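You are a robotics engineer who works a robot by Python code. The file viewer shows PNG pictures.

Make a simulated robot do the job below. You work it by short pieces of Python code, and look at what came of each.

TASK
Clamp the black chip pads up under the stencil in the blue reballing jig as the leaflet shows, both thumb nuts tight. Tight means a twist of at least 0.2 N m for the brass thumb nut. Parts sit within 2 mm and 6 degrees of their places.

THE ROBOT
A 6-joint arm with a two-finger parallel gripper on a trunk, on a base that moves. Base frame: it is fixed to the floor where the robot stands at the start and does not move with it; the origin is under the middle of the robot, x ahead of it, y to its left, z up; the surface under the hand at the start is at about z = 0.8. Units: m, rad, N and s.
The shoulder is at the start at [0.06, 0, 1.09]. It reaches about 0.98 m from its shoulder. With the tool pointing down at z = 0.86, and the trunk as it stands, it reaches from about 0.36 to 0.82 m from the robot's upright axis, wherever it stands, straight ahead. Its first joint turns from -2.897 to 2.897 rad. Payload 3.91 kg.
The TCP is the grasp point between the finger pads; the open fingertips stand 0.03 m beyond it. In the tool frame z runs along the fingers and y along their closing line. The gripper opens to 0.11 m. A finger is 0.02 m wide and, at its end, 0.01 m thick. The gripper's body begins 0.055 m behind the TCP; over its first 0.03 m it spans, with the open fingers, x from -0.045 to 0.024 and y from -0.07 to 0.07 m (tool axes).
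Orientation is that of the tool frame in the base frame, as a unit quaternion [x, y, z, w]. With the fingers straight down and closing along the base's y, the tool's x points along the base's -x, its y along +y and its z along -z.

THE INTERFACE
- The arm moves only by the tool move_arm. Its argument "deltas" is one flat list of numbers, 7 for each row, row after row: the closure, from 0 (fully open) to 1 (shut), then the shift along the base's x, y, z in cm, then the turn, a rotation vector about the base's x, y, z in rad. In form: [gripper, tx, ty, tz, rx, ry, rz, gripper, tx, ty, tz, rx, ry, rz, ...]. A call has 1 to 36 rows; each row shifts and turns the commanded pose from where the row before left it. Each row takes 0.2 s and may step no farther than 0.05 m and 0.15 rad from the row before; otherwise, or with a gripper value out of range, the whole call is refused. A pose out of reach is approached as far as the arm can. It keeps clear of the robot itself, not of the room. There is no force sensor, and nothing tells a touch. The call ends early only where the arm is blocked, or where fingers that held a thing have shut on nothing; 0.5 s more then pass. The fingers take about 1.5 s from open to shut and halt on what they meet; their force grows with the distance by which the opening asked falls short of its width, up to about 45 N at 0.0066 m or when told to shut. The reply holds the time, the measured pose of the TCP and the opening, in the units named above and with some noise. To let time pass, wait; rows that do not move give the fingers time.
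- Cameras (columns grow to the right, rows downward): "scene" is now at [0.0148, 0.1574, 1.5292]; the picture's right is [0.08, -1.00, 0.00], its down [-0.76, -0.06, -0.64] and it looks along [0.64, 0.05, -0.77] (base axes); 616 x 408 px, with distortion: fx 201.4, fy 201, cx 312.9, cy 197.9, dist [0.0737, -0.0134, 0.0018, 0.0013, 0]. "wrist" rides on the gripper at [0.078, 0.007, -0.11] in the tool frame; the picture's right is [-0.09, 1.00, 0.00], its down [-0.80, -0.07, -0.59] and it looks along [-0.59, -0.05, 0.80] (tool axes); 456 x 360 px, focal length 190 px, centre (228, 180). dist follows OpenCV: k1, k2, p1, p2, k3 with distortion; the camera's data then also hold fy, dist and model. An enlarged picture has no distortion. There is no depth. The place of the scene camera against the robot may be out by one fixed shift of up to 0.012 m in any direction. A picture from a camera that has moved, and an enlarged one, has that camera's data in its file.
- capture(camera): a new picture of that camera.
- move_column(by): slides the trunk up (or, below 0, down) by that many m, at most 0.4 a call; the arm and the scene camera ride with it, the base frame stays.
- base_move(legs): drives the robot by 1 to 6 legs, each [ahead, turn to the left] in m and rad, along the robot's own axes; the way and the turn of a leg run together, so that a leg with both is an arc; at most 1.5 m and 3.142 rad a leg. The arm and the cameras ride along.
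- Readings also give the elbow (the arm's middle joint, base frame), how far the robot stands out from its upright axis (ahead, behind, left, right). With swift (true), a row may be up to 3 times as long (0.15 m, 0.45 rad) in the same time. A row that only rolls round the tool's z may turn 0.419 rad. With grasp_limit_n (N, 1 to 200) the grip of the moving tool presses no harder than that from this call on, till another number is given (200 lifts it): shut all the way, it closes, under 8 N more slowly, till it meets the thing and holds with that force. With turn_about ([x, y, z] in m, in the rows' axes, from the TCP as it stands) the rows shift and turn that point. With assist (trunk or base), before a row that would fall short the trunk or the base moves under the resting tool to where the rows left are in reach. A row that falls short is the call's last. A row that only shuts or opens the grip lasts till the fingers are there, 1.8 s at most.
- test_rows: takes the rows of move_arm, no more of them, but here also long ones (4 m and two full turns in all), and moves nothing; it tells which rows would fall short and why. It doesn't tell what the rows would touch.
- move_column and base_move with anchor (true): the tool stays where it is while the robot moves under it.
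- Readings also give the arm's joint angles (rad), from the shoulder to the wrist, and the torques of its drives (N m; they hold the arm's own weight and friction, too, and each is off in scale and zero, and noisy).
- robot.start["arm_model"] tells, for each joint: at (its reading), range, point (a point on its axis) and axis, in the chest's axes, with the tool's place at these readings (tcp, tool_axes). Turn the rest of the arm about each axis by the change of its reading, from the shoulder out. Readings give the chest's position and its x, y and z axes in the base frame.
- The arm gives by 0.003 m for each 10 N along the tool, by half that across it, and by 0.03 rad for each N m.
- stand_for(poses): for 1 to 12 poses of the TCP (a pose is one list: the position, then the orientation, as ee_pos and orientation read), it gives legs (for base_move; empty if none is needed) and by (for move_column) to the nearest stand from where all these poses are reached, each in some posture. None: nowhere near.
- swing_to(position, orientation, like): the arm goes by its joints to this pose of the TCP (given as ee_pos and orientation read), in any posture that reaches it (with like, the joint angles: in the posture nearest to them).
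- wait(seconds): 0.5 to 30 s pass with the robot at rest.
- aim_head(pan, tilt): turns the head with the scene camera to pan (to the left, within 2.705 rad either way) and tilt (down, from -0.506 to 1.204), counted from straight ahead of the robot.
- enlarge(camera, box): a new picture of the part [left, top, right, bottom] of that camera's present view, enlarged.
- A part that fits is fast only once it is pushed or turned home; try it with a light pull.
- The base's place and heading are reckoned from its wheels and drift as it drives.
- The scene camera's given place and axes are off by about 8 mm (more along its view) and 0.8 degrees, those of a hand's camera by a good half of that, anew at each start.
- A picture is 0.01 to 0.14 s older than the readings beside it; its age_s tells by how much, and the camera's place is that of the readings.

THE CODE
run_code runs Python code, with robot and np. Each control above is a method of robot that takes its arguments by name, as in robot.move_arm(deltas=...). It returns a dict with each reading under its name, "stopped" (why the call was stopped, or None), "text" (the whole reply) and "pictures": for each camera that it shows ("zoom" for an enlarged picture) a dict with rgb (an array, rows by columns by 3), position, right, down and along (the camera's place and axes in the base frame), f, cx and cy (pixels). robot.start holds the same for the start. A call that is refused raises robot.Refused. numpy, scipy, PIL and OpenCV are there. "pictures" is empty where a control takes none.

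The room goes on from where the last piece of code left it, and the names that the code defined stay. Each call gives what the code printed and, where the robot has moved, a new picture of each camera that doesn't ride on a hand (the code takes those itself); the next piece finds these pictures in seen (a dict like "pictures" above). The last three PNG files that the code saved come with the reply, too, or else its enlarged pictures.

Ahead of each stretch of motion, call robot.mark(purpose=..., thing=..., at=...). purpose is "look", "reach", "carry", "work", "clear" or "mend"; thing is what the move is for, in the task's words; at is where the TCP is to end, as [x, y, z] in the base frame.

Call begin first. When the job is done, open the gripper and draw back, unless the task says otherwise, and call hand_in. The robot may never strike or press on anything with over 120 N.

Request:
begin()

```text
The code runs in /workdir/runs/start0.
time_s: 0.0
ee_pos: [0.3748, 0.2098, 1.1433]
orientation: [0.0, 1.0, 0.0, 0.0]
finger_gap: 0.1102
joint angles: [-0.588, -0.009, 0.0, 2.072, 0.0, 1.079, 0.588]
joint torques: [-0.19, -9.57, -0.58, -7.88, 0.07, 0.07, 0.12]
elbow: [0.0902, 0.0188, 1.489]
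trunk travel left (down, up): [-0.515, 0.095]
robot x, y, heading: [0.002, 0.0032, 0.003]
stands out: [0.431, 0.26, 0.28, 0.263]
chest position: [0.0006, -0.0005, 1.0906]
chest axes: [[1.0, 0.0, 0.0], [0.0, 1.0, 0.0], [0.0, 0.0, 1.0]]
head pan, tilt: [0.08, 0.873]
at 0 s; pictures: scene
```

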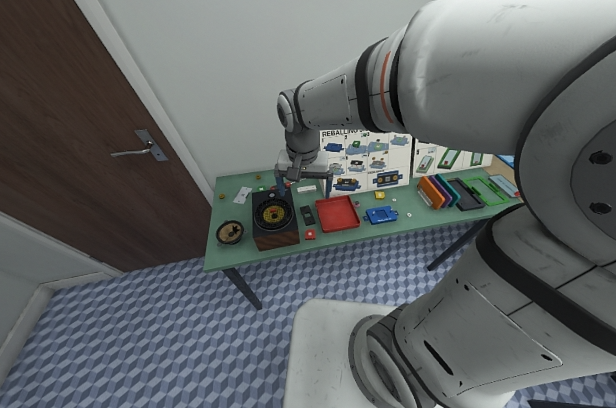

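```python
from PIL import Image
import json
print({k:v for k,v in robot.start.items() if k not in('pictures','text')})
def save(p,n): Image.fromarray(p['rgb']).save(n)
r=robot.enlarge(camera='scene',box=[315,120,425,200]); p=r['pictures']['zoom']; save(p,'a.png'); print({k:v for k,v in p.items() if k!='rgb'},p['rgb'].shape)
r=robot.enlarge(camera='scene',box=[295,175,425,250]); p=r['pictures']['zoom']; save(p,'b.png')
r=robot.capture(camera='wrist'); p=r['pictures']['wrist']; save(p,'c.png');print({k:v for k,v in p.items() if k!='rgb'})
```

```text
{'stopped': None, 'time_s': 0.0, 'ee_pos': [0.3748, 0.2098, 1.1433], 'orientation': [0.0, 1.0, 0.0, 0.0], 'finger_gap': 0.1102, 'joint angles': [-0.588, -0.009, 0.0, 2.072, 0.0, 1.079, 0.588], 'joint torques': [-0.19, -9.57, -0.58, -7.88, 0.07, 0.07, 0.12], 'elbow': [0.0902, 0.0188, 1.489], 'trunk travel left (down, up)': [-0.515, 0.095], 'robot x, y, heading': [0.002, 0.0032, 0.003], 'stands out': [0.431, 0.26, 0.28, 0.263], 'chest position': [0.0006, -0.0005, 1.0906], 'chest axes': [[1.0, 0.0, 0.0], [0.0, 1.0, 0.0], [0.0, 0.0, 1.0]], 'head pan, tilt': [0.08, 0.873], 'arm_model': {'at': [-0.58905, -0.00908, 0.0, 2.07171, 0.0, 1.07914, 0.58887], 'range': [[-2.86234, 2.86234], [-1.46608, 2.05949], [0.0, 0.0], [0.03491, 2.56563], [-2.86234, 2.86234], [-2.00713, 2.00713], [-3.00197, 3.00197]], 'point': [[0.06, 0.0, -0.1598], [0.06, 0.0, 0.0002], [0.059, -0.0007, 0.1202], [0.0884, 0.0189, 0.4005], [0.19, 0.0868, 0.3779], [0.3744, 0.21, 0.2591], [0.3744, 0.21, 0.1891]], 'axis': [[0.0, 0.0, -1.0], [-0.5555, 0.8315, 0.0], [0.0, 0.0, 0.0], [-0.5555, 0.8315, 0.0], [0.733, 0.4897, -0.4721], [-0.5555, 0.8315, 0.0], [0.0, 0.0, -1.0]], 'slides': [False, False, False, False, False, False, False], 'tcp': [0.3744, 0.21, 0.0541], 'tool_axes':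 [[-1.0, -0.0001, 0.0], [-0.0001, 1.0, 0.0], [0.0, 0.0, -1.0]]}}
{'position': array([0.0148, 0.1574, 1.5292]), 'right': array([ 0.0801, -0.9968,  0.    ]), 'down': array([-0.7634, -0.0614, -0.643 ]), 'along': array([ 0.6409,  0.0515, -0.7659]), 'f': 1039.9, 'cx': 19.6, 'cy': 399.7, 'age_s': 0.024} (411, 616, 3)
{'position': array([0.2978, 0.2181, 1.2523]), 'right': array([ 8.730e-02,  9.962e-01, -7.000e-04]), 'down': array([ 0.8008, -0.0697,  0.5949]), 'along': array([ 0.5925, -0.0525, -0.8038]), 'f': 189.9, 'cx': 228.0, 'cy': 180.0, 'age_s': 0.045}
at 0 s; pictures: a.png, b.png, c.png
```

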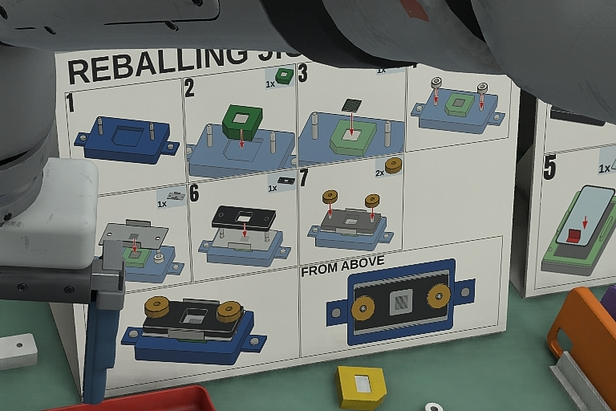

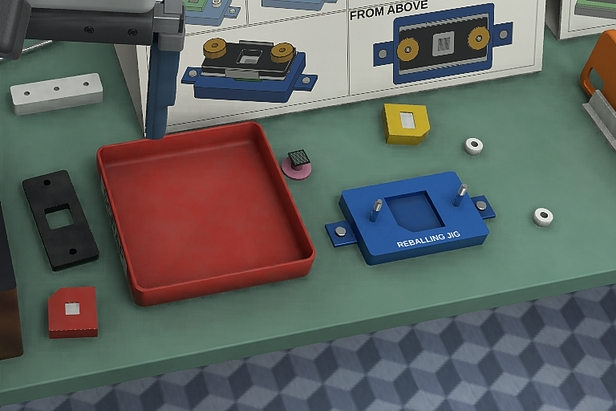

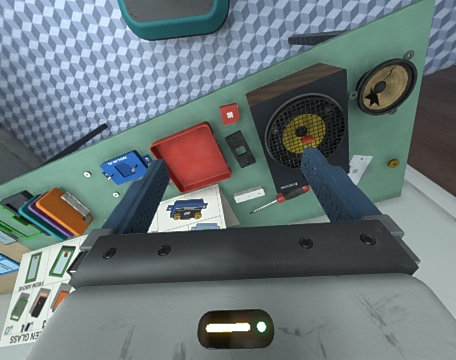

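```python
def Z(box,n,cam='scene'):
    r=robot.enlarge(camera=cam,box=box); p=r['pictures']['zoom']; save(p,n); return p
Z([320,125,370,162],'a.png');Z([360,122,415,160],'b.png');Z([210,165,320,250],'c.png')
```

```text
at 0 s; pictures: a.png, b.png, c.png
```

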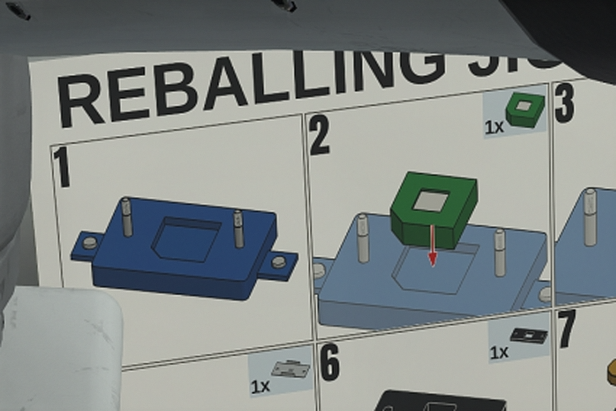

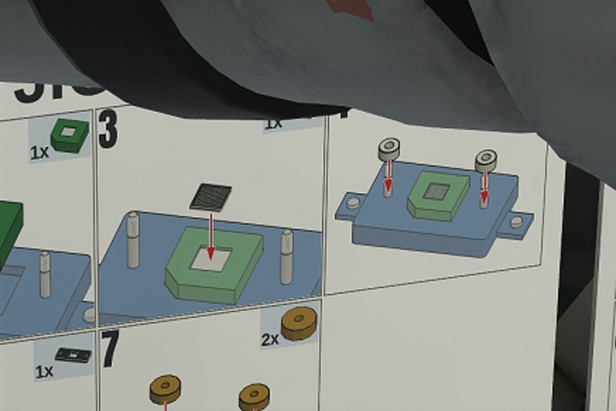

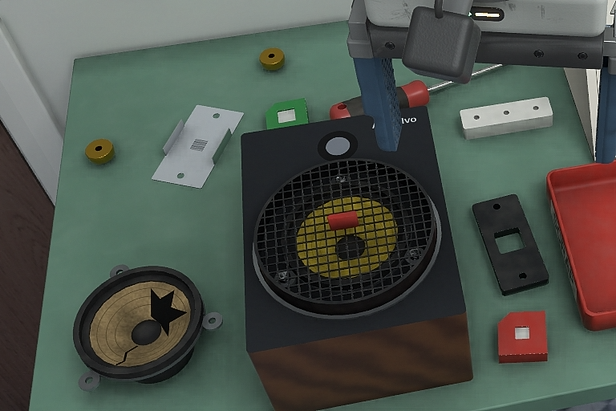

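```python
Z([322,152,372,182],'a.png');Z([360,150,410,195],'b.png');Z([325,165,375,200],'c.png')
```

```text
at 0 s; pictures: a.png, b.png, c.png
```

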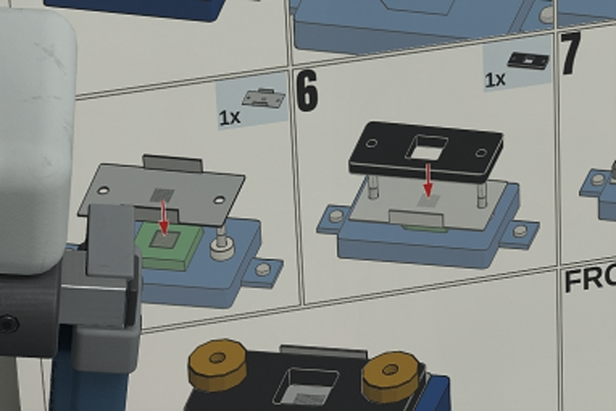

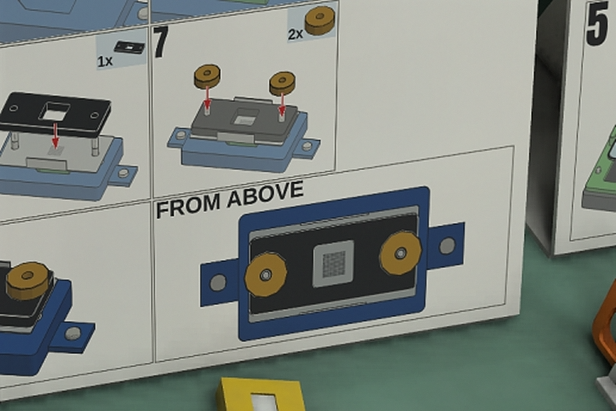

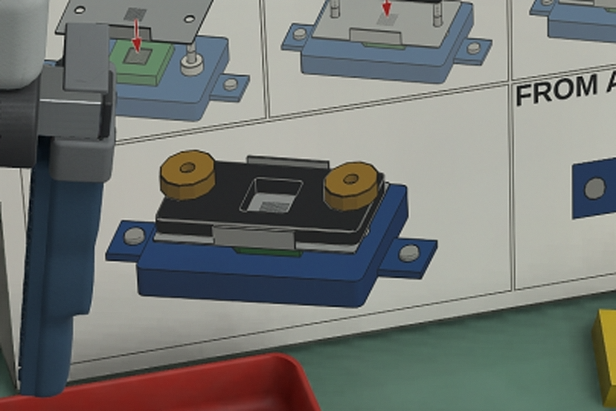

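```python
pj=Z([352,195,415,237],'a.png');pl=Z([215,168,275,208],'b.png');pf=Z([290,195,350,245],'c.png')
for p in (pj,pl,pf): print({k:v for k,v in p.items() if k!='rgb'},p['rgb'].shape)
print(robot.start['text'])
```

```text
{'position': array([0.0148, 0.1574, 1.5292]), 'right': array([ 0.0801, -0.9968,  0.    ]), 'down': array([-0.7634, -0.0614, -0.643 ]), 'along': array([ 0.6409,  0.0515, -0.7659]), 'f': 1975.3, 'cx': -373.9, 'cy': 28.9, 'age_s': 0.024} (411, 616, 3)
{'position': array([0.0148, 0.1574, 1.5292]), 'right': array([ 0.0801, -0.9968,  0.    ]), 'down': array([-0.7634, -0.0614, -0.643 ]), 'along': array([ 0.6409,  0.0515, -0.7659]), 'f': 2071.8, 'cx': 998.9, 'cy': 307.1, 'age_s': 0.024} (411, 616, 3)
{'position': array([0.0148, 0.1574, 1.5292]), 'right': array([ 0.0801, -0.9968,  0.    ]), 'down': array([-0.7634, -0.0614, -0.643 ]), 'along': array([ 0.6409,  0.0515, -0.7659]), 'f': 1660.0, 'cx': 250.1, 'cy': 23.6, 'age_s': 0.024} (411, 616, 3)
time_s: 0.0
ee_pos: [0.3748, 0.2098, 1.1433]
orientation: [0.0, 1.0, 0.0, 0.0]
finger_gap: 0.1102
joint angles: [-0.588, -0.009, 0.0, 2.072, 0.0, 1.079, 0.588]
joint torques: [-0.19, -9.57, -0.58, -7.88, 0.07, 0.07, 0.12]
elbow: [0.0902, 0.0188, 1.489]
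trunk travel left (down, up): [-0.515, 0.095]
robot x, y, heading: [0.002, 0.0032, 0.003]
stands out: [0.431, 0.26, 0.28, 0.263]
chest position: [0.0006, -0.0005, 1.0906]
chest axes: [[1.0, 0.0, 0.0], [0.0, 1.0, 0.0], [0.0, 0.0, 1.0]]
head pan, tilt: [0.08, 0.873]
at 0 s; pictures: a.png, b.png, c.png
```

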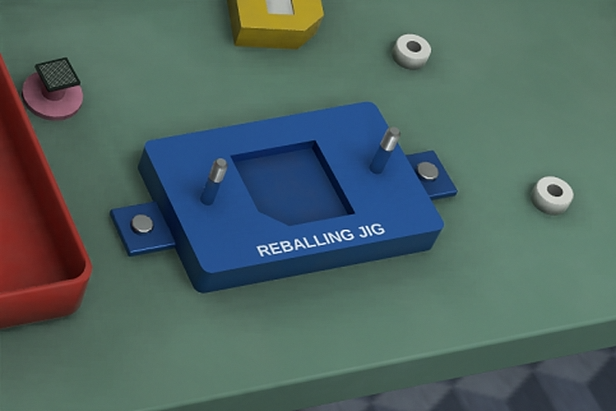

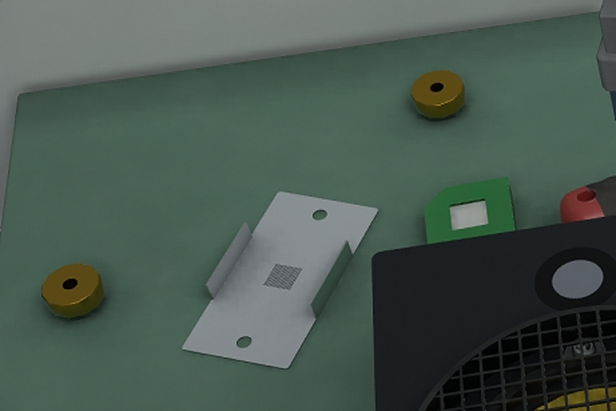

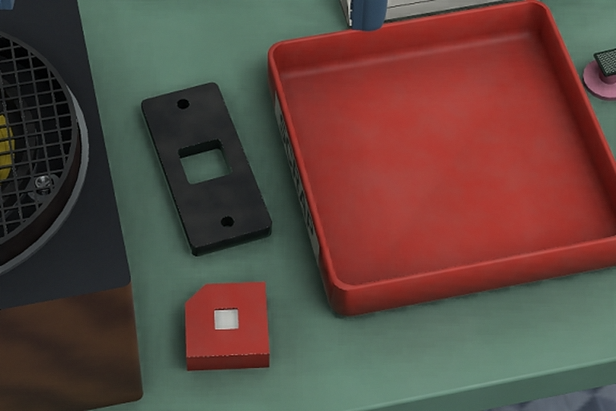

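```python
np.set_printoptions(precision=4,suppress=True)
def ray(p,u,v):
    d=np.array(p['along'])+np.array(p['right'])*(u-p['cx'])/p['f']+np.array(p['down'])*(v-p['cy'])/p['f']
    return np.array(p['position']),d/np.linalg.norm(d)
def hit(p,u,v,z):
    o,d=ray(p,u,v); return o+d*(z-o[2])/d[2]
def proj(p,X):
    X=np.atleast_2d(X)-p['position']; zc=X@p['along']
    return np.c_[p['cx']+p['f']*(X@p['right'])/zc,p['cy']+p['f']*(X@p['down'])/zc]
def tri(obs):
    A=np.zeros((3,3));b=np.zeros(3);R=[]
    for p,u,v in obs:
        o,d=ray(p,u,v);M=np.eye(3)-np.outer(d,d);A+=M;b+=M@o;R.append((o,M))
    X=np.linalg.solve(A,b); return X,[np.linalg.norm(M@(X-o)) for o,M in R]
for n,p,u,v,z in [('postL',pj,219,165,.845),('postR',pj,392,134,.845),('boltL',pj,142,223,.806),('boltR',pj,427,171,.806),('sp1',pj,413,46,.81),('sp2',pj,554,190,.81),('chip',pj,58,73,.82),('nut1',pl,437,88,.81),('nut2',pl,70,284,.81),('sten',pl,283,277,.8),('sh1',pl,320,214,.8),('sh2',pl,244,342,.8),('green',pl,468,214,.812),('frame',pf,203,162,.808),('fh1',pf,183,104,.808),('fh2',pf,227,221,.808),('red',pf,226,319,.812)]:
    print(n,hit(p,u,v,z))
w1=Z([75,135,165,205],'a.png','wrist');w2=Z([205,95,295,175],'b.png','wrist');w3=Z([330,130,420,200],'c.png','wrist')
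```

```text
postL [ 0.5319 -0.0553  0.845 ]
postR [ 0.5547 -0.1319  0.845 ]
boltL [ 0.5267 -0.03    0.806 ]
boltR [ 0.5655 -0.1606  0.806 ]
sp1 [ 0.6359 -0.1653  0.81  ]
sp2 [ 0.5564 -0.2133  0.81  ]
chip [0.5978 0.0049 0.82  ]
nut1 [0.7361 0.4958 0.81  ]
nut2 [0.5963 0.6305 0.81  ]
sten [0.6165 0.5399 0.8   ]
sh1 [0.6569 0.5343 0.8   ]
sh2 [0.577  0.5458 0.8   ]
green [0.6519 0.4588 0.812 ]
frame [0.5208 0.2231 0.808 ]
fh1 [0.5583 0.2378 0.808 ]
fh2 [0.4848 0.2071 0.808 ]
red [0.4253 0.2022 0.812 ]
at 0 s; pictures: a.png, b.png, c.png
```

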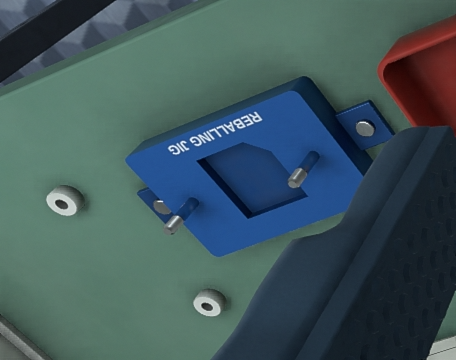

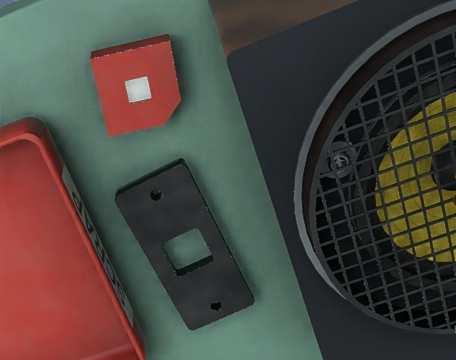

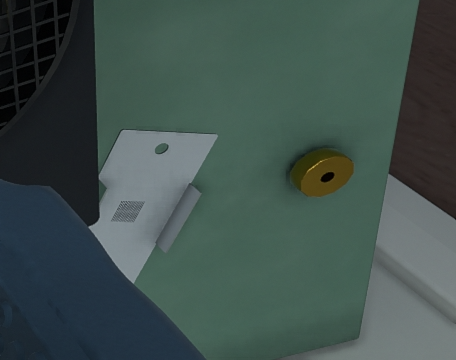

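```python
for n,o in [('postL',[(pj,219,164),(w1,293,183)]),('postR',[(pj,393,133),(w1,169,230)]),('boltL',[(pj,142,223),(w1,365,129)]),('sp1',[(pj,413,46),(w1,206,305)]),('sp2',[(pj,554,190),(w1,62,204)]),('fh1',[(pf,183,104),(w2,216,306)]),('fh2',[(pf,227,221),(w2,156,195)]),('red',[(pf,226,319),(w2,137,90)]),('sh2',[(pl,244,342),(w3,162,148)]),('sten',[(pl,283,277),(w3,127,212)]),('nut2',[(pl,70,284),(w3,327,177)])]:
    print(n,tri(o))
s1=Z([235,170,335,260],'a.png');w4=Z([240,55,370,215],'b.png','wrist');w5=Z([130,130,340,270],'c.png','wrist')
```

```text
postL (array([ 0.5606, -0.067 ,  0.8145]), [np.float64(0.004290322271872524), np.float64(0.004290322271872507)])
postR (array([ 0.5829, -0.1464,  0.8173]), [np.float64(0.004666825919072709), np.float64(0.00466682591907277)])
boltL (array([ 0.5569, -0.0416,  0.7687]), [np.float64(0.003482707394571962), np.float64(0.0034827073945720363)])
sp1 (array([ 0.6648, -0.1791,  0.7836]), [np.float64(0.004691718428227097), np.float64(0.004691718428226972)])
sp2 (array([ 0.582 , -0.2296,  0.7832]), [np.float64(0.004485309190199101), np.float64(0.004485309190199069)])
fh1 (array([0.6444, 0.2524, 0.6927]), [np.float64(0.0018972235739757755), np.float64(0.0018972235739759052)])
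fh2 (array([0.5288, 0.2134, 0.7394]), [np.float64(0.0016872797263104177), np.float64(0.0016872797263104318)])
red (array([0.4542, 0.2071, 0.7604]), [np.float64(0.001694338944334754), np.float64(0.0016943389443347383)])
sh2 (array([0.5741, 0.5431, 0.8142]), [np.float64(0.006895692965120523), np.float64(0.00689569296512072)])
sten (array([0.6097, 0.5344, 0.8188]), [np.float64(0.007033191748051507), np.float64(0.007033191748051544)])
nut2 (array([0.5896, 0.6229, 0.8285]), [np.float64(0.0066442222528303235), np.float64(0.006644222252830306)])
at 0 s; pictures: a.png, b.png, c.png
```

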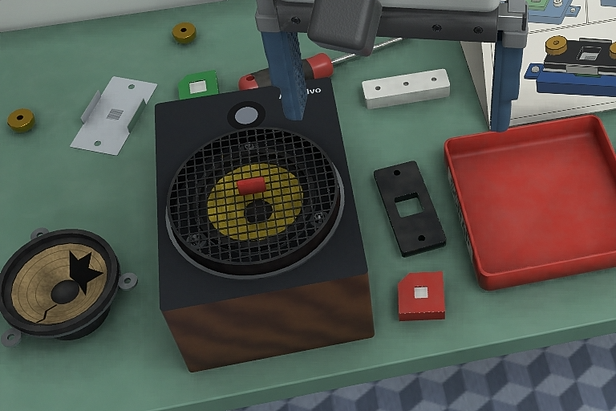

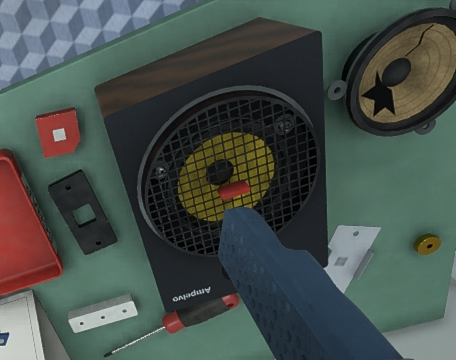

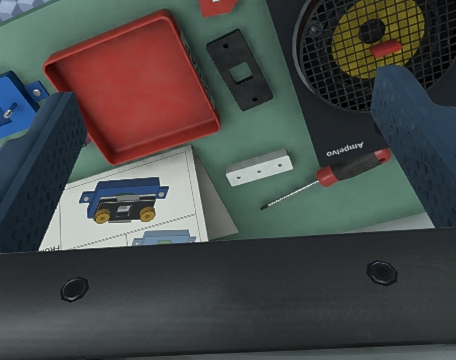

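```python
full=Z([190,110,520,300],'a.png')
for z in (0.8,0.785):
    print('z',z)
    for n,u,v in [('spk bl',190,372),('spk br',375,335),('edge1',130,405),('edge2',610,318),('leaf l',491,125)]:
        print(n,hit(s1,u,v,z))
    for zz in (z+.1,z+.12,z+.14):
        print(zz,[hit(s1,u,v,zz)[:2] for u,v in [(161,309),(369,272),(154,103),(331,80)]])
print({k:v for k,v in robot.start['pictures']['scene'].items() if k!='rgb'})
for i in range(4):
    r=robot.capture(camera='wrist'); print({k:v for k,v in r.items() if k not in('pictures',)}, r['pictures']['wrist']['position'], r['pictures']['wrist']['along'])
Q=[0,1,0,0]
print(robot.stand_for(poses=[[.75,.505,.82]+Q,[.61,.64,.82]+Q,[.53,.225,.82]+Q,[.55,-.06,.85]+Q,[.57,-.22,.82]+Q,[.75,.505,1.0]+Q,[.53,.225,1.0]+Q])['text'])
```

```text
z 0.8
spk bl [0.3407 0.3901 0.8   ]
spk br [0.3872 0.2387 0.8   ]
edge1 [0.3082 0.4321 0.8   ]
edge2 [0.4201 0.0349 0.8   ]
leaf l [0.6337 0.1482 0.8   ]
0.9 [array([0.3447, 0.3931]), array([0.3899, 0.2389]), array([0.5505, 0.4561]), array([0.5917, 0.2999])]
0.92 [array([0.3343, 0.3856]), array([0.3779, 0.2363]), array([0.5335, 0.4466]), array([0.5734, 0.2954])]
0.9400000000000001 [array([0.3238, 0.3781]), array([0.366 , 0.2337]), array([0.5164, 0.4371]), array([0.555 , 0.2909])]
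z 0.785
spk bl [0.3474 0.3949 0.785 ]
spk br [0.3949 0.2404 0.785 ]
edge1 [0.3142 0.4378 0.785 ]
edge2 [0.4284 0.0324 0.785 ]
leaf l [0.6465 0.148  0.785 ]
0.885 [array([0.3526, 0.3987]), array([0.3988, 0.2408]), array([0.5633, 0.4632]), array([0.6055, 0.3033])]
0.905 [array([0.3421, 0.3912]), array([0.3869, 0.2382]), array([0.5462, 0.4537]), array([0.5871, 0.2988])]
0.925 [array([0.3316, 0.3837]), array([0.375 , 0.2356]), array([0.5292, 0.4442]), array([0.5688, 0.2943])]
{'position': array([0.0148, 0.1574, 1.5292]), 'right': array([ 0.0801, -0.9968,  0.    ]), 'down': array([-0.7634, -0.0614, -0.643 ]), 'along': array([ 0.6409,  0.0515, -0.7659]), 'f': 201.4, 'cx': 312.9, 'cy': 197.9, 'fy': 201.0, 'dist': array([ 0.0737, -0.0134,  0.0018,  0.0013,  0.    ]), 'model': 'radial', 'age_s': 0.024}
{'stopped': None, 'text': 'taken', 'taken': ''} [0.2978 0.2181 1.2523] [ 0.5925 -0.0525 -0.8038]
{'stopped': None, 'text': 'taken', 'taken': ''} [0.2978 0.2181 1.2523] [ 0.5925 -0.0525 -0.8038]
{'stopped': None, 'text': 'taken', 'taken': ''} [0.2978 0.2181 1.2523] [ 0.5925 -0.0525 -0.8038]
{'stopped': None, 'text': 'taken', 'taken': ''} [0.2978 0.2181 1.2523] [ 0.5925 -0.0525 -0.8038]
legs: [[0.0, 0.983], [0.2704, 0.0], [0.0, -0.983]]
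by: 0.0
at 0 s; pictures: scene, a.png
```

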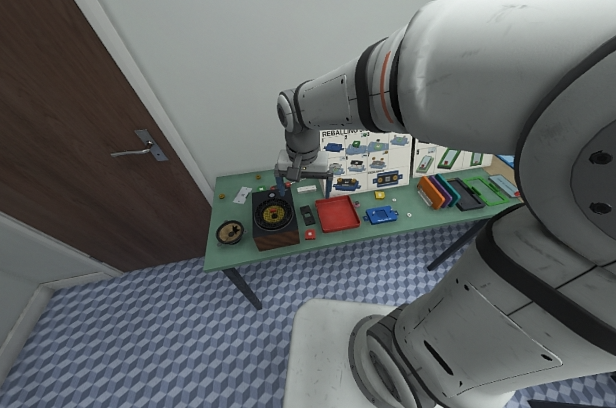

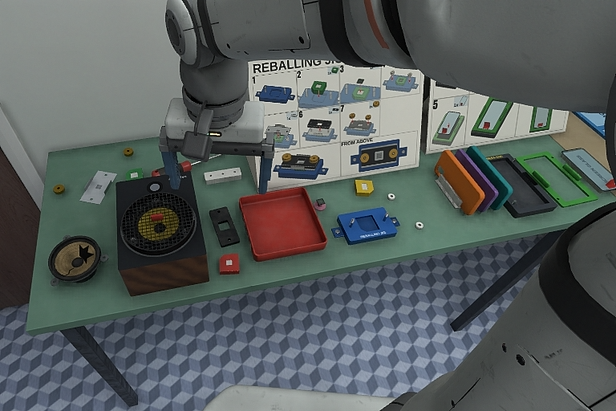

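```python
robot.mark(purpose='reach',thing='green insert',at=[0.652,0.459,0.835])
r=robot.base_move(legs=[[0,0.55],[0.15,0],[0,-0.55]])
print(r['text']); last=r
p=robot.capture(camera='wrist')['pictures']['wrist']; save(p,'c.png');print({k:v for k,v in p.items() if k!='rgb'})
```

```text
time_s: 5.2
ee_pos: [0.5008, 0.2938, 1.1425]
orientation: [-0.001, 1.0, 0.0, 0.0]
finger_gap: 0.1102
joint angles: [-0.59, -0.009, 0.0, 2.072, 0.0, 1.08, 0.59]
joint torques: [-0.17, -9.36, -0.54, -8.09, 0.09, 0.15, 0.14]
elbow: [0.212, 0.1001, 1.4913]
trunk travel left (down, up): [-0.515, 0.095]
robot x, y, heading: [0.127, 0.0828, 0.005]
stands out: [0.431, 0.26, 0.28, 0.263]
chest position: [0.1278, 0.0823, 1.0903]
chest axes: [[1.0, 0.0026, -0.0005], [-0.0026, 1.0, -0.0003], [0.0005, 0.0003, 1.0]]
head pan, tilt: [0.08, 0.873]
{'position': array([0.4226, 0.3018, 1.2537]), 'right': array([0.0862, 0.9963, 0.0004]), 'down': array([ 0.8009, -0.0695,  0.5947]), 'along': array([ 0.5925, -0.0508, -0.8039]), 'f': 189.9, 'cx': 228.0, 'cy': 180.0, 'age_s': 0.021}
at 5 s; pictures: scene, c.png
```

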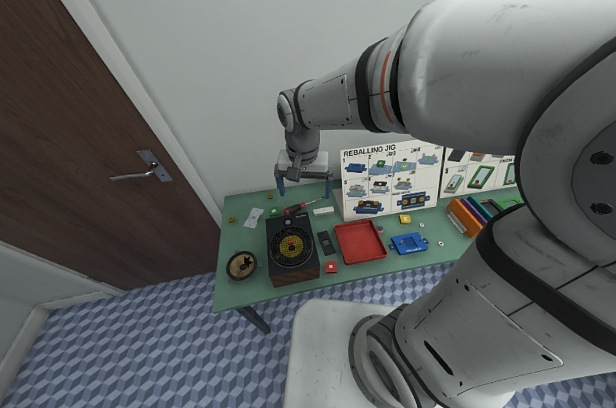

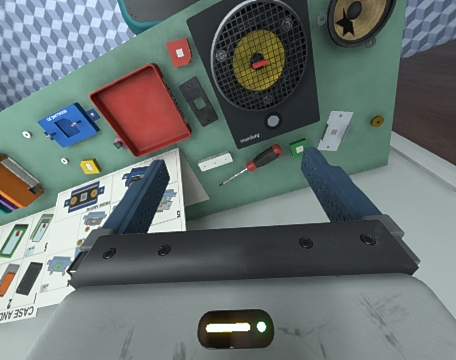

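```python
Z([335,140,450,220],'a.png');Z([388,152,424,176],'b.png');Z([338,172,392,208],'c.png')
```

```text
at 5 s; pictures: a.png, b.png, c.png
```

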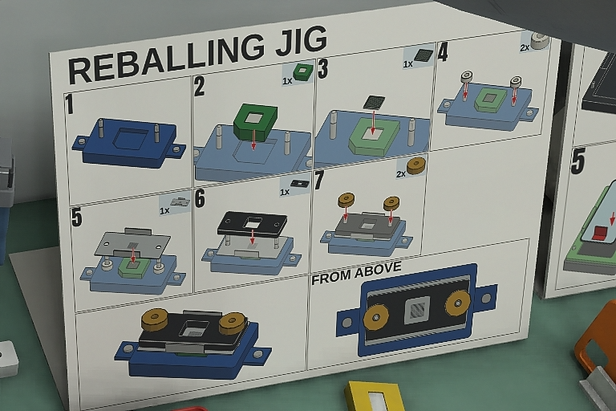

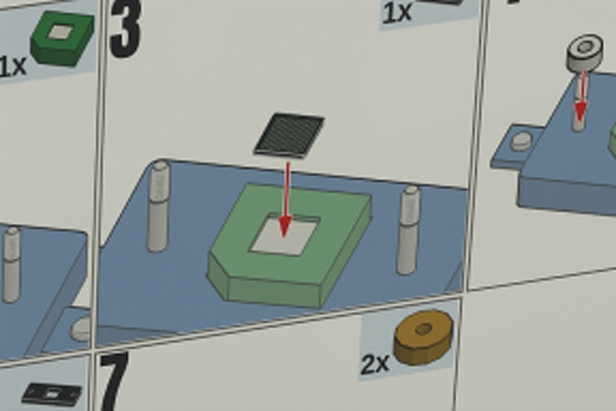

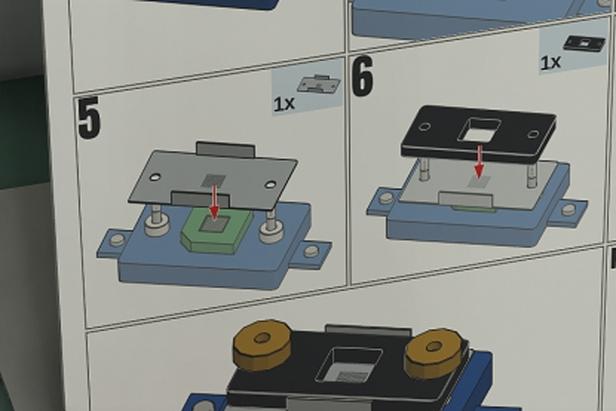

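```python
PICS={}
def ZZ(name,box,cam='scene',n=None):
    r=robot.enlarge(camera=cam,box=[float(b) for b in box]); p=r['pictures']['zoom']
    p['cam']=cam;p['ee']=np.array(last['ee_pos']);p['q']=np.array(last['orientation']);p['t']=last['time_s']
    PICS[name]=p
    if n: save(p,n)
    return p
ZZ('s_chip',[371,222,389,234],n='a.png');ZZ('s_jig',[372,212,450,264],n='b.png');ZZ('s_left',[224,188,290,232],n='c.png')
```

```text
at 5 s; pictures: a.png, b.png, c.png
```

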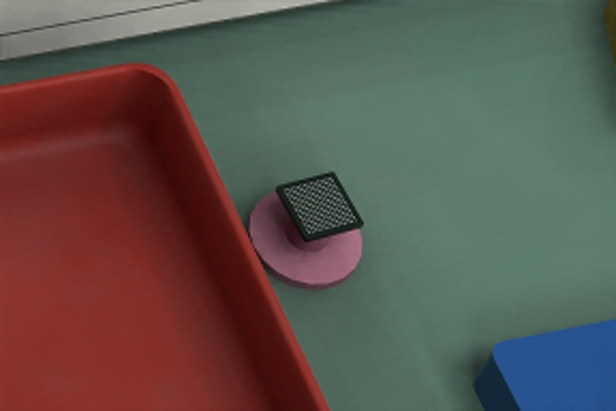

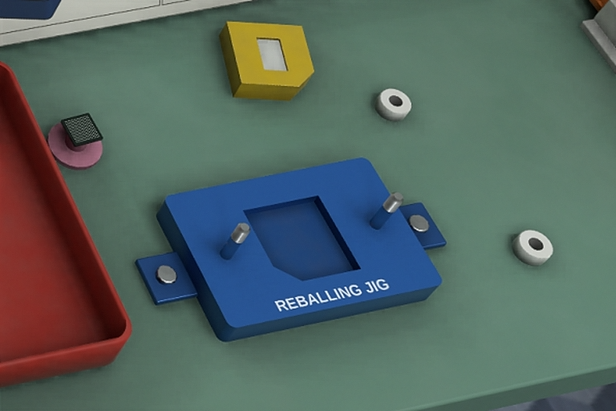

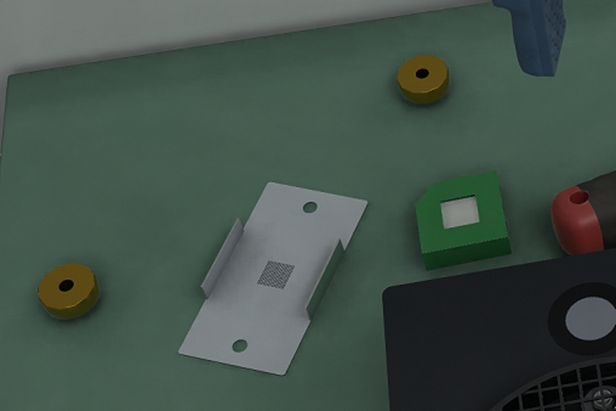

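```python
ZZ('w0_left',[280,95,390,182],'wrist','a.png');ZZ('w0_jig',[15,90,130,181],'wrist','b.png');ZZ('w0_frame',[135,35,255,130],'wrist','c.png')
ZZ('w0_fL',[120,145,196,205],'wrist');ZZ('w0_fR',[280,135,356,195],'wrist');ZZ('s_frame',[295,225,370,275])
p=PICS['s_left']
for u,v in [(497,172),(510,238),(422,252),(416,205),(433,182),(461,211)]: print(hit(p,u,v,.815))
print(hit(p,422,73,.81),hit(p,66,285,.81),hit(p,310,207,.8),hit(p,240,346,.8))
p=PICS['s_jig']
print(hit(p,243,229,.845),hit(p,398,198,.845),hit(p,167,273,.806),hit(p,420,222,.806),hit(p,396,100,.81),hit(p,536,243,.81),hit(p,82,129,.82))
```

```text
[0.6758 0.4412 0.815 ]
[0.6381 0.4276 0.815 ]
[0.6269 0.4667 0.815 ]
[0.6533 0.4755 0.815 ]
[0.6674 0.4704 0.815 ]
[0.6516 0.4536 0.815 ]
[0.7385 0.4924 0.81  ] [0.5985 0.6273 0.81  ] [0.6586 0.531  0.8   ] [0.5789 0.5425 0.8   ]
[ 0.5328 -0.0584  0.845 ] [ 0.5558 -0.1359  0.845 ] [ 0.5276 -0.0335  0.806 ] [ 0.5665 -0.1648  0.806 ] [ 0.6367 -0.169   0.81  ] [ 0.557  -0.2167  0.81  ] [0.5984 0.002  0.82  ]
at 5 s; pictures: a.png, b.png, c.png
```

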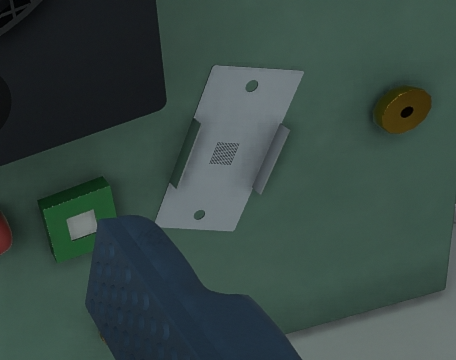

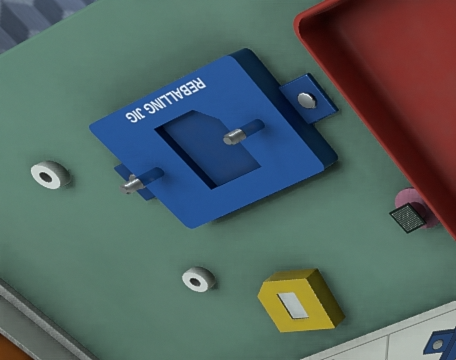

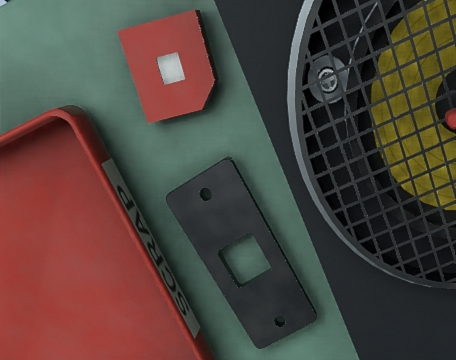

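```python
from scipy.spatial.transform import Rotation as Rot
import cv2
R0=np.diag([-1.,1,-1])
def Rz(a): c,s=np.cos(a),np.sin(a); return np.array([[c,-s,0],[s,c,0],[0,0,1]])
def yaw_of(q):
    R=Rot.from_quat(q).as_matrix()@R0.T; return np.arctan2(R[1,0],R[0,0])
def tilt_of(q):
    return Rot.from_quat(q).as_matrix()[:2,2]
CMD={'p':np.array(last['ee_pos']),'yaw':yaw_of(last['orientation']),'g':0.0}
LOG=[]
def gap2c(g): return float(np.clip(1-g/0.11,0,1))
def send(rows,**kw):
    global last
    rows=np.array(rows,float)
    r=robot.move_arm(deltas=[float(x) for x in rows.ravel()],**kw); last=r
    CMD['p']=CMD['p']+rows[:,1:4].sum(0)/100; CMD['yaw']+=rows[:,6].sum(); CMD['g']=rows[-1,0]
    LOG.append(dict(p=CMD['p'].copy(),yaw=CMD['yaw'],g=CMD['g'],r={k:v for k,v in r.items() if k!='pictures'}))
    dy=(yaw_of(r['orientation'])-CMD['yaw']+np.pi)%(2*np.pi)-np.pi
    print('t',r['time_s'],'stop',r['stopped'],'cmd',CMD['p'],round(np.degrees(CMD['yaw']),2),'err mm',np.round((np.array(r['ee_pos'])-CMD['p'])*1e3,1),'dyaw',round(np.degrees(dy),2),'tilt',tilt_of(r['orientation']),'gap',r['finger_gap'],'\n   q',r['joint angles'],'tau',r['joint torques'],'chest z',r['chest position'][2])
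    return r
def plan(wps,yaw=None,gap=None,step=0.045,rstep=0.14,rnd=0.03,ywin=(0,1),gwin=(0,1),nmin=1):
    P=[CMD['p']]+[np.array(w,float) for w in wps]
    pts=[P[0]]
    for i in range(1,len(P)-1):
        a,b,c=P[i-1],P[i],P[i+1]; la,lc=np.linalg.norm(b-a),np.linalg.norm(c-b)
        s=b+(a-b)/la*min(rnd,la*.5); e=b+(c-b)/lc*min(rnd,lc*.5)
        for t in np.linspace(0,1,12): pts.append((1-t)**2*s+2*t*(1-t)*b+t*t*e)
    pts.append(P[-1]); pts=np.array(pts)
    S=np.r_[0,np.cumsum(np.linalg.norm(np.diff(pts,axis=0),axis=1)+1e-9)]
    f=np.linspace(0,1,600); X=np.c_[[np.interp(f*S[-1],S,pts[:,k]) for k in range(3)]].T
    dy=0 if yaw is None else np.radians(yaw)-CMD['yaw']
    Y=dy*np.clip((f-ywin[0])/(ywin[1]-ywin[0]),0,1)
    g1=CMD['g'] if gap is None else gap2c(gap)
    cost=np.r_[0,np.cumsum(np.maximum(np.linalg.norm(np.diff(X,axis=0),axis=1)/step,np.abs(np.diff(Y))/rstep)+1e-12)]
    T=cost[-1]
    for n in range(nmin,60):
        w=np.array([min(1,(i+1)/2.5,(n-i)/2.5) for i in range(n)])
        if w.sum()>=T: break
    c=np.r_[0,np.cumsum(w)]/w.sum()*T; ff=np.interp(c,cost,f)
    XX=np.c_[[np.interp(ff,f,X[:,k]) for k in range(3)]].T; YY=np.interp(ff,f,Y)
    rows=np.zeros((n,7)); rows[:,1:4]=np.diff(XX,axis=0)*100; rows[:,6]=np.diff(YY)
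    rows[:,0]=np.where(ff[:-1]>=gwin[0]-1e-9,g1,CMD['g'])
    return rows
def go(wps,kw={},**k): return send(plan(wps,**k),**kw)
def W(name,n=None):
    p=robot.capture(camera='wrist')['pictures']['wrist']
    p['cam']='wrist';p['ee']=np.array(last['ee_pos']);p['q']=np.array(last['orientation']);p['t']=last['time_s'];p['cmd']=CMD['p'].copy();p['yaw']=CMD['yaw']
    PICS[name]=p
    if n: Image.fromarray(p['rgb']).resize((912,720),Image.BICUBIC).save(n)
    R=Rot.from_quat(p['q']).as_matrix(); Rc=Rz(CMD['yaw'])@R0
    print('cam in tool (read)',R.T@(p['position']-p['ee']),R.T@p['along'],R.T@p['right'],'(cmd)',Rc.T@(p['position']-CMD['p']),Rc.T@p['along'],Rc.T@p['right'])
    return p
W('w0')
robot.mark(purpose='reach',thing='green insert',at=[0.652,0.454,0.838])
r=go([[0.625,0.43,1.02]],yaw=-45,gap=0.07)
print(r['text'],r['pictures'].keys())
W('w1','c.png');
```

```text
cam in tool (read) [ 0.0782  0.0082 -0.1112] [-0.5924 -0.052   0.8039] [-0.0882  0.9961 -0.0004] (cmd) [ 0.0782  0.0082 -0.1112] [-0.5924 -0.052   0.8039] [-0.0882  0.9961 -0.0004]
t 7.3 stop None cmd [0.625 0.43  1.02 ] -45.0 err mm [ 0.2 -0.2 -0.3] dyaw -0.03 tilt [-0.0004 -0.0063] gap 0.07 
   q [-0.667, 0.541, 0.0, 1.658, -0.003, 0.944, 1.459] tau [-0.66, -19.89, -0.51, -7.9, 0.06, 0.05, 0.09] chest z 1.0903
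time_s: 7.3
ee_pos: [0.6252, 0.4298, 1.0197]
orientation: [0.383, 0.924, -0.003, 0.001]
finger_gap: 0.07
joint angles: [-0.667, 0.541, 0.0, 1.658, -0.003, 0.944, 1.459]
joint torques: [-0.66, -19.89, -0.51, -7.9, 0.06, 0.05, 0.09]
elbow: [0.3733, 0.2287, 1.4118]
joints allow a turn about the tool's z of: [1.571, -4.363]
trunk travel left (down, up): [-0.515, 0.095]
robot x, y, heading: [0.127, 0.0828, 0.005]
stands out: [0.558, 0.26, 0.432, 0.263]
chest position: [0.1274, 0.082, 1.0903]
chest axes: [[1.0, 0.0024, -0.0001], [-0.0024, 1.0, 0.0], [0.0001, 0.0, 1.0]]
head pan, tilt: [0.08, 0.873] dict_keys([])
cam in tool (read) [ 0.0777  0.0069 -0.1098] [-0.5905 -0.0506  0.8055] [-0.087   0.9962 -0.0013] (cmd) [ 0.0779  0.0074 -0.1091] [-0.5938 -0.0547  0.8028] [-0.0875  0.9962  0.0031]
at 7 s; pictures: scene, c.png
```

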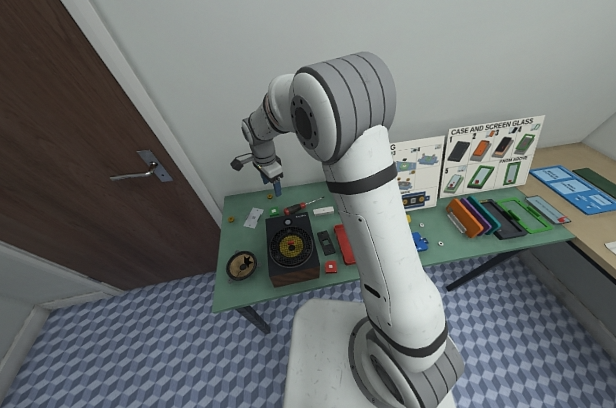

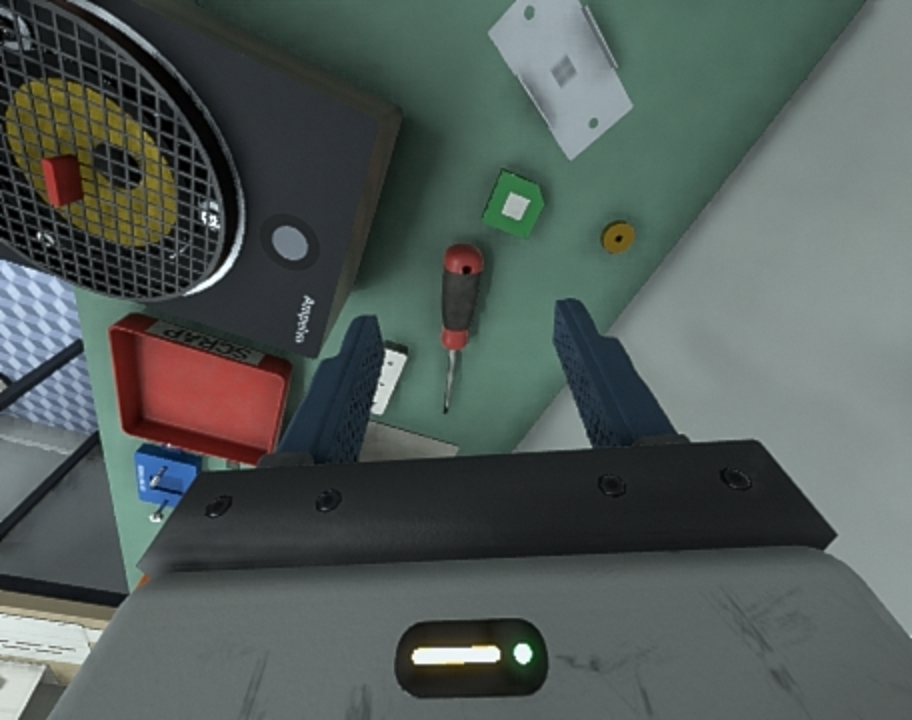

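```python
def ZW(name,cx,cy,w=76,n=None):
    h=w*360/456
    l=min(max(cx-w/2,0),456-w); t=min(max(cy-h/2,0),360-h)
    p=ZZ(name,[l,t,l+w,t+h],'wrist'); p['cmd']=CMD['p'].copy();p['yaw']=CMD['yaw'];p['gap']=last['finger_gap']
    if n: show([name],n)
    return p
def show(names,n,s=2,marks={}):
    ims=[]
    for k in names:
        im=cv2.resize(PICS[k]['rgb'],None,fx=s,fy=s,interpolation=cv2.INTER_CUBIC)
        for m in marks.get(k,[]):
            cv2.drawMarker(im,(int(round((m[0]+.5)*s-.5)),int(round((m[1]+.5)*s-.5))),(255,0,255),cv2.MARKER_CROSS,7,1)
        ims.append(im)
    Image.fromarray(np.hstack(ims)).save(n)
ZW('w1_green',280,108,100,'a.png');ZW('w1_sten',280,40,100,'b.png');ZW('w1_fL',180,180);ZW('w1_fR',290,172);show(['w1_fL','w1_fR'],'c.png')
for k in ['w1','w1_green','w1_sten','w1_fL']: print({a:b for a,b in PICS[k].items() if a!='rgb'},PICS[k]['rgb'].shape)
print({a:b for a,b in seen['scene'].items() if a!='rgb'});print({a:b for a,b in PICS['s_jig'].items() if a!='rgb'})
```

```text
{'position': array([0.5752, 0.4903, 1.1291]), 'right': array([ 0.7663,  0.6425, -0.0031]), 'down': array([ 0.5172, -0.614 ,  0.5963]), 'along': array([ 0.3812, -0.4586, -0.8028]), 'f': 189.9, 'cx': 228.0, 'cy': 180.0, 'age_s': 0.043, 'cam': 'wrist', 'ee': array([0.6252, 0.4298, 1.0197]), 'q': array([ 0.383,  0.924, -0.003,  0.001]), 't': 7.3, 'cmd': array([0.625, 0.43 , 1.02 ]), 'yaw': np.float64(-0.7853981633974483)} (360, 456, 3)
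{'position': array([0.5752, 0.4903, 1.1291]), 'right': array([ 0.7663,  0.6425, -0.0031]), 'down': array([ 0.5172, -0.614 ,  0.5963]), 'along': array([ 0.3812, -0.4586, -0.8028]), 'f': 865.3, 'cx': -9.0, 'cy': 508.1, 'age_s': 0.043, 'cam': 'wrist', 'ee': array([0.6252, 0.4298, 1.0197]), 'q': array([ 0.383,  0.924, -0.003,  0.001]), 't': 7.3, 'cmd': array([0.625, 0.43 , 1.02 ]), 'yaw': np.float64(-0.7853981633974483), 'gap': 0.07} (360, 456, 3)
{'position': array([0.5752, 0.4903, 1.1291]), 'right': array([ 0.7663,  0.6425, -0.0031]), 'down': array([ 0.5172, -0.614 ,  0.5963]), 'along': array([ 0.3812, -0.4586, -0.8028]), 'f': 865.3, 'cx': -9.0, 'cy': 818.0, 'age_s': 0.043, 'cam': 'wrist', 'ee': array([0.6252, 0.4298, 1.0197]), 'q': array([ 0.383,  0.924, -0.003,  0.001]), 't': 7.3, 'cmd': array([0.625, 0.43 , 1.02 ]), 'yaw': np.float64(-0.7853981633974483), 'gap': 0.07} (360, 456, 3)
{'position': array([0.5752, 0.4903, 1.1291]), 'right': array([ 0.7663,  0.6425, -0.0031]), 'down': array([ 0.5172, -0.614 ,  0.5963]), 'along': array([ 0.3812, -0.4586, -0.8028]), 'f': 1139.3, 'cx': 516.0, 'cy': 180.0, 'age_s': 0.043, 'cam': 'wrist', 'ee': array([0.6252, 0.4298, 1.0197]), 'q': array([ 0.383,  0.924, -0.003,  0.001]), 't': 7.3, 'cmd': array([0.625, 0.43 , 1.02 ]), 'yaw': np.float64(-0.7853981633974483), 'gap': 0.07} (360, 456, 3)
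{'position': array([0.1408, 0.2391, 1.5293]), 'right': array([ 0.0825, -0.9966,  0.    ]), 'down': array([-0.7633, -0.0632, -0.643 ]), 'along': array([ 0.6408,  0.0531, -0.7659]), 'f': 201.4, 'cx': 312.9, 'cy': 197.9, 'fy': 201.0, 'dist': array([ 0.0737, -0.0134,  0.0018,  0.0013,  0.    ]), 'model': 'radial', 'age_s': 0.021}
{'position': array([0.1413, 0.2395, 1.5292]), 'right': array([ 0.0827, -0.9966,  0.0002]), 'down': array([-0.7635, -0.0635, -0.6427]), 'along': array([ 0.6405,  0.053 , -0.7661]), 'f': 1602.3, 'cx': -451.7, 'cy': -108.1, 'age_s': 0.032, 'cam': 'scene', 'ee': array([0.5008, 0.2938, 1.1425]), 'q': array([-0.001,  1.   ,  0.   ,  0.   ]), 't': 5.2}
at 7 s; pictures: a.png, b.png, c.png
```

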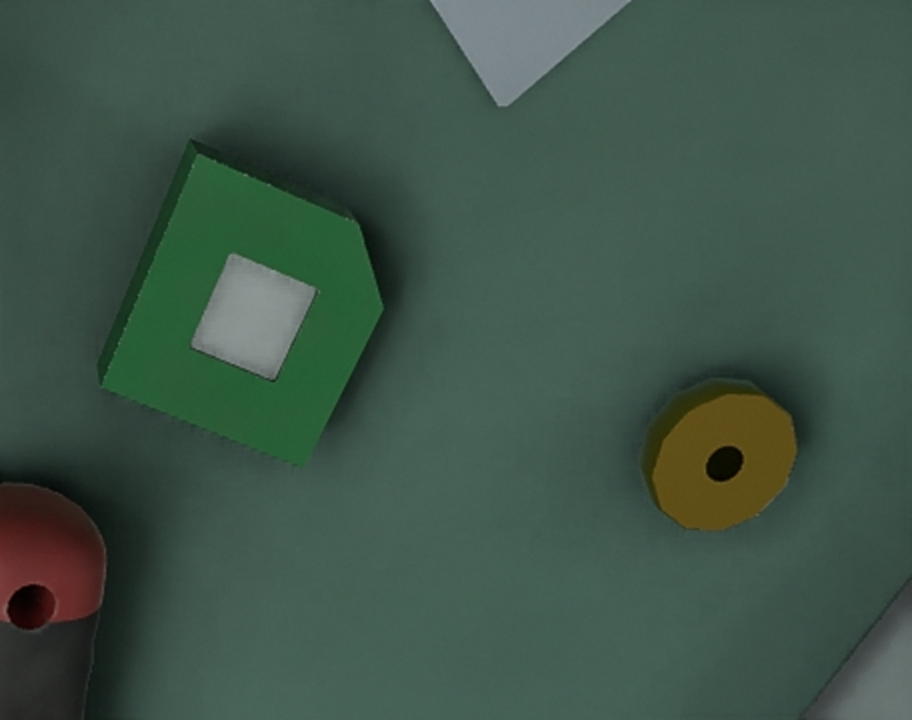

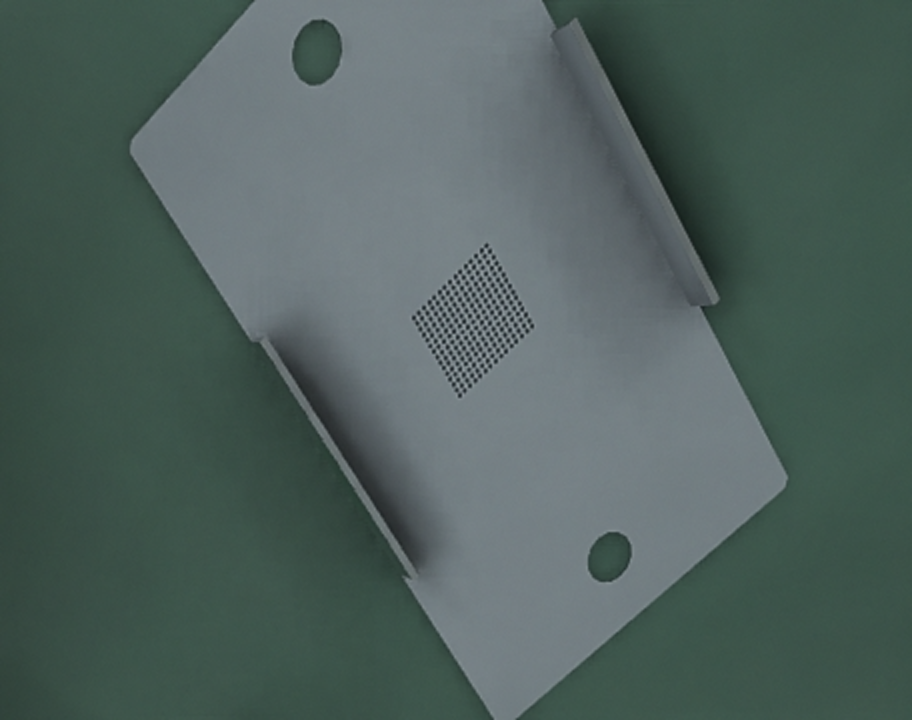

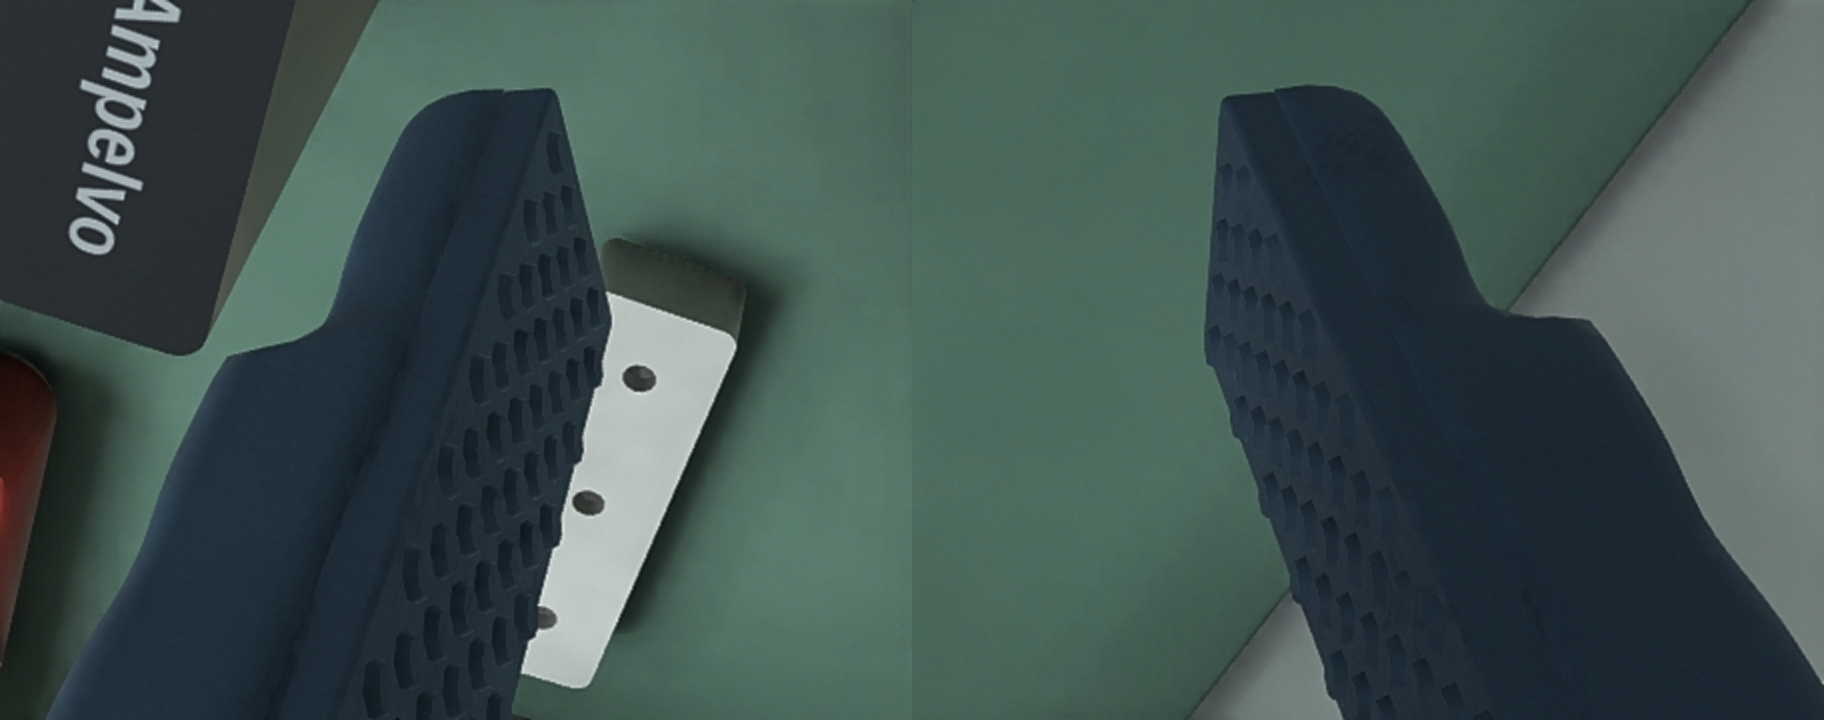

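```python
P=PICS
print('sh1',tri([(P['w0_left'],199.5,215),(P['w1_sten'],609.5/2,557/2)]))
print('sh2',tri([(P['w0_left'],252,86.5),(P['w1_sten'],317/2,52/2)]))
print('green c',tri([(P['w0_left'],82,225),(P['w1_green'],255/2,317/2)]))
for u,v in [(198,154),(358,222),(384,308),(304,466),(103,386),(255,317)]: print(hit(P['w1_green'],u/2,v/2,.815))
def toolpts(p,X): return p['ee']+np.atleast_2d(X)@Rot.from_quat(p['q']).as_matrix().T
mk={}
for k,g in [('w0_fL',-.0551),('w0_fR',.0551),('w1_fL',-.035),('w1_fR',.035)]:
    mk[k]=proj(P[k],toolpts(P[k],[[.01,g,.03],[-.01,g,.03],[.01,g,0],[-.01,g,0]]));print(k,mk[k]*2)
show(['w0_fL','w0_fR'],'a.png',marks=mk);show(['w1_fL','w1_fR'],'b.png',marks=mk);show(['w0_left','w0_jig'],'c.png')
```

```text
sh1 (array([0.6613, 0.5323, 0.8225]), [np.float64(0.0018843275456690049), np.float64(0.001884327545668729)])
sh2 (array([0.5861, 0.5444, 0.819 ]), [np.float64(0.0026134966888359595), np.float64(0.0026134966888358546)])
green c (array([0.6577, 0.4598, 0.83  ]), [np.float64(0.0015790847215919979), np.float64(0.0015790847215917138)])
[0.6378 0.4696 0.815 ]
[0.6657 0.4794 0.815 ]
[0.6794 0.4729 0.815 ]
[0.6889 0.4448 0.815 ]
[0.6511 0.4318 0.815 ]
[0.6634 0.4575 0.815 ]
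w0_fL [[468.9528  59.4162]
 [550.6968 300.57  ]
 [319.2725 299.5556]
 [426.8568 561.2084]]
w0_fR [[169.0987  47.902 ]
 [136.1706 307.0564]
 [319.5127 273.9377]
 [268.0764 558.7541]]
w1_fL [[501.7079 -16.4239]
 [563.1583 229.9324]
 [404.1892 224.3161]
 [484.1677 492.5262]]
w1_fR [[220.7505  -4.0708]
 [208.2192 253.704 ]
 [318.2862 227.4636]
 [295.2713 510.4221]]
at 7 s; pictures: a.png, b.png, c.png
```

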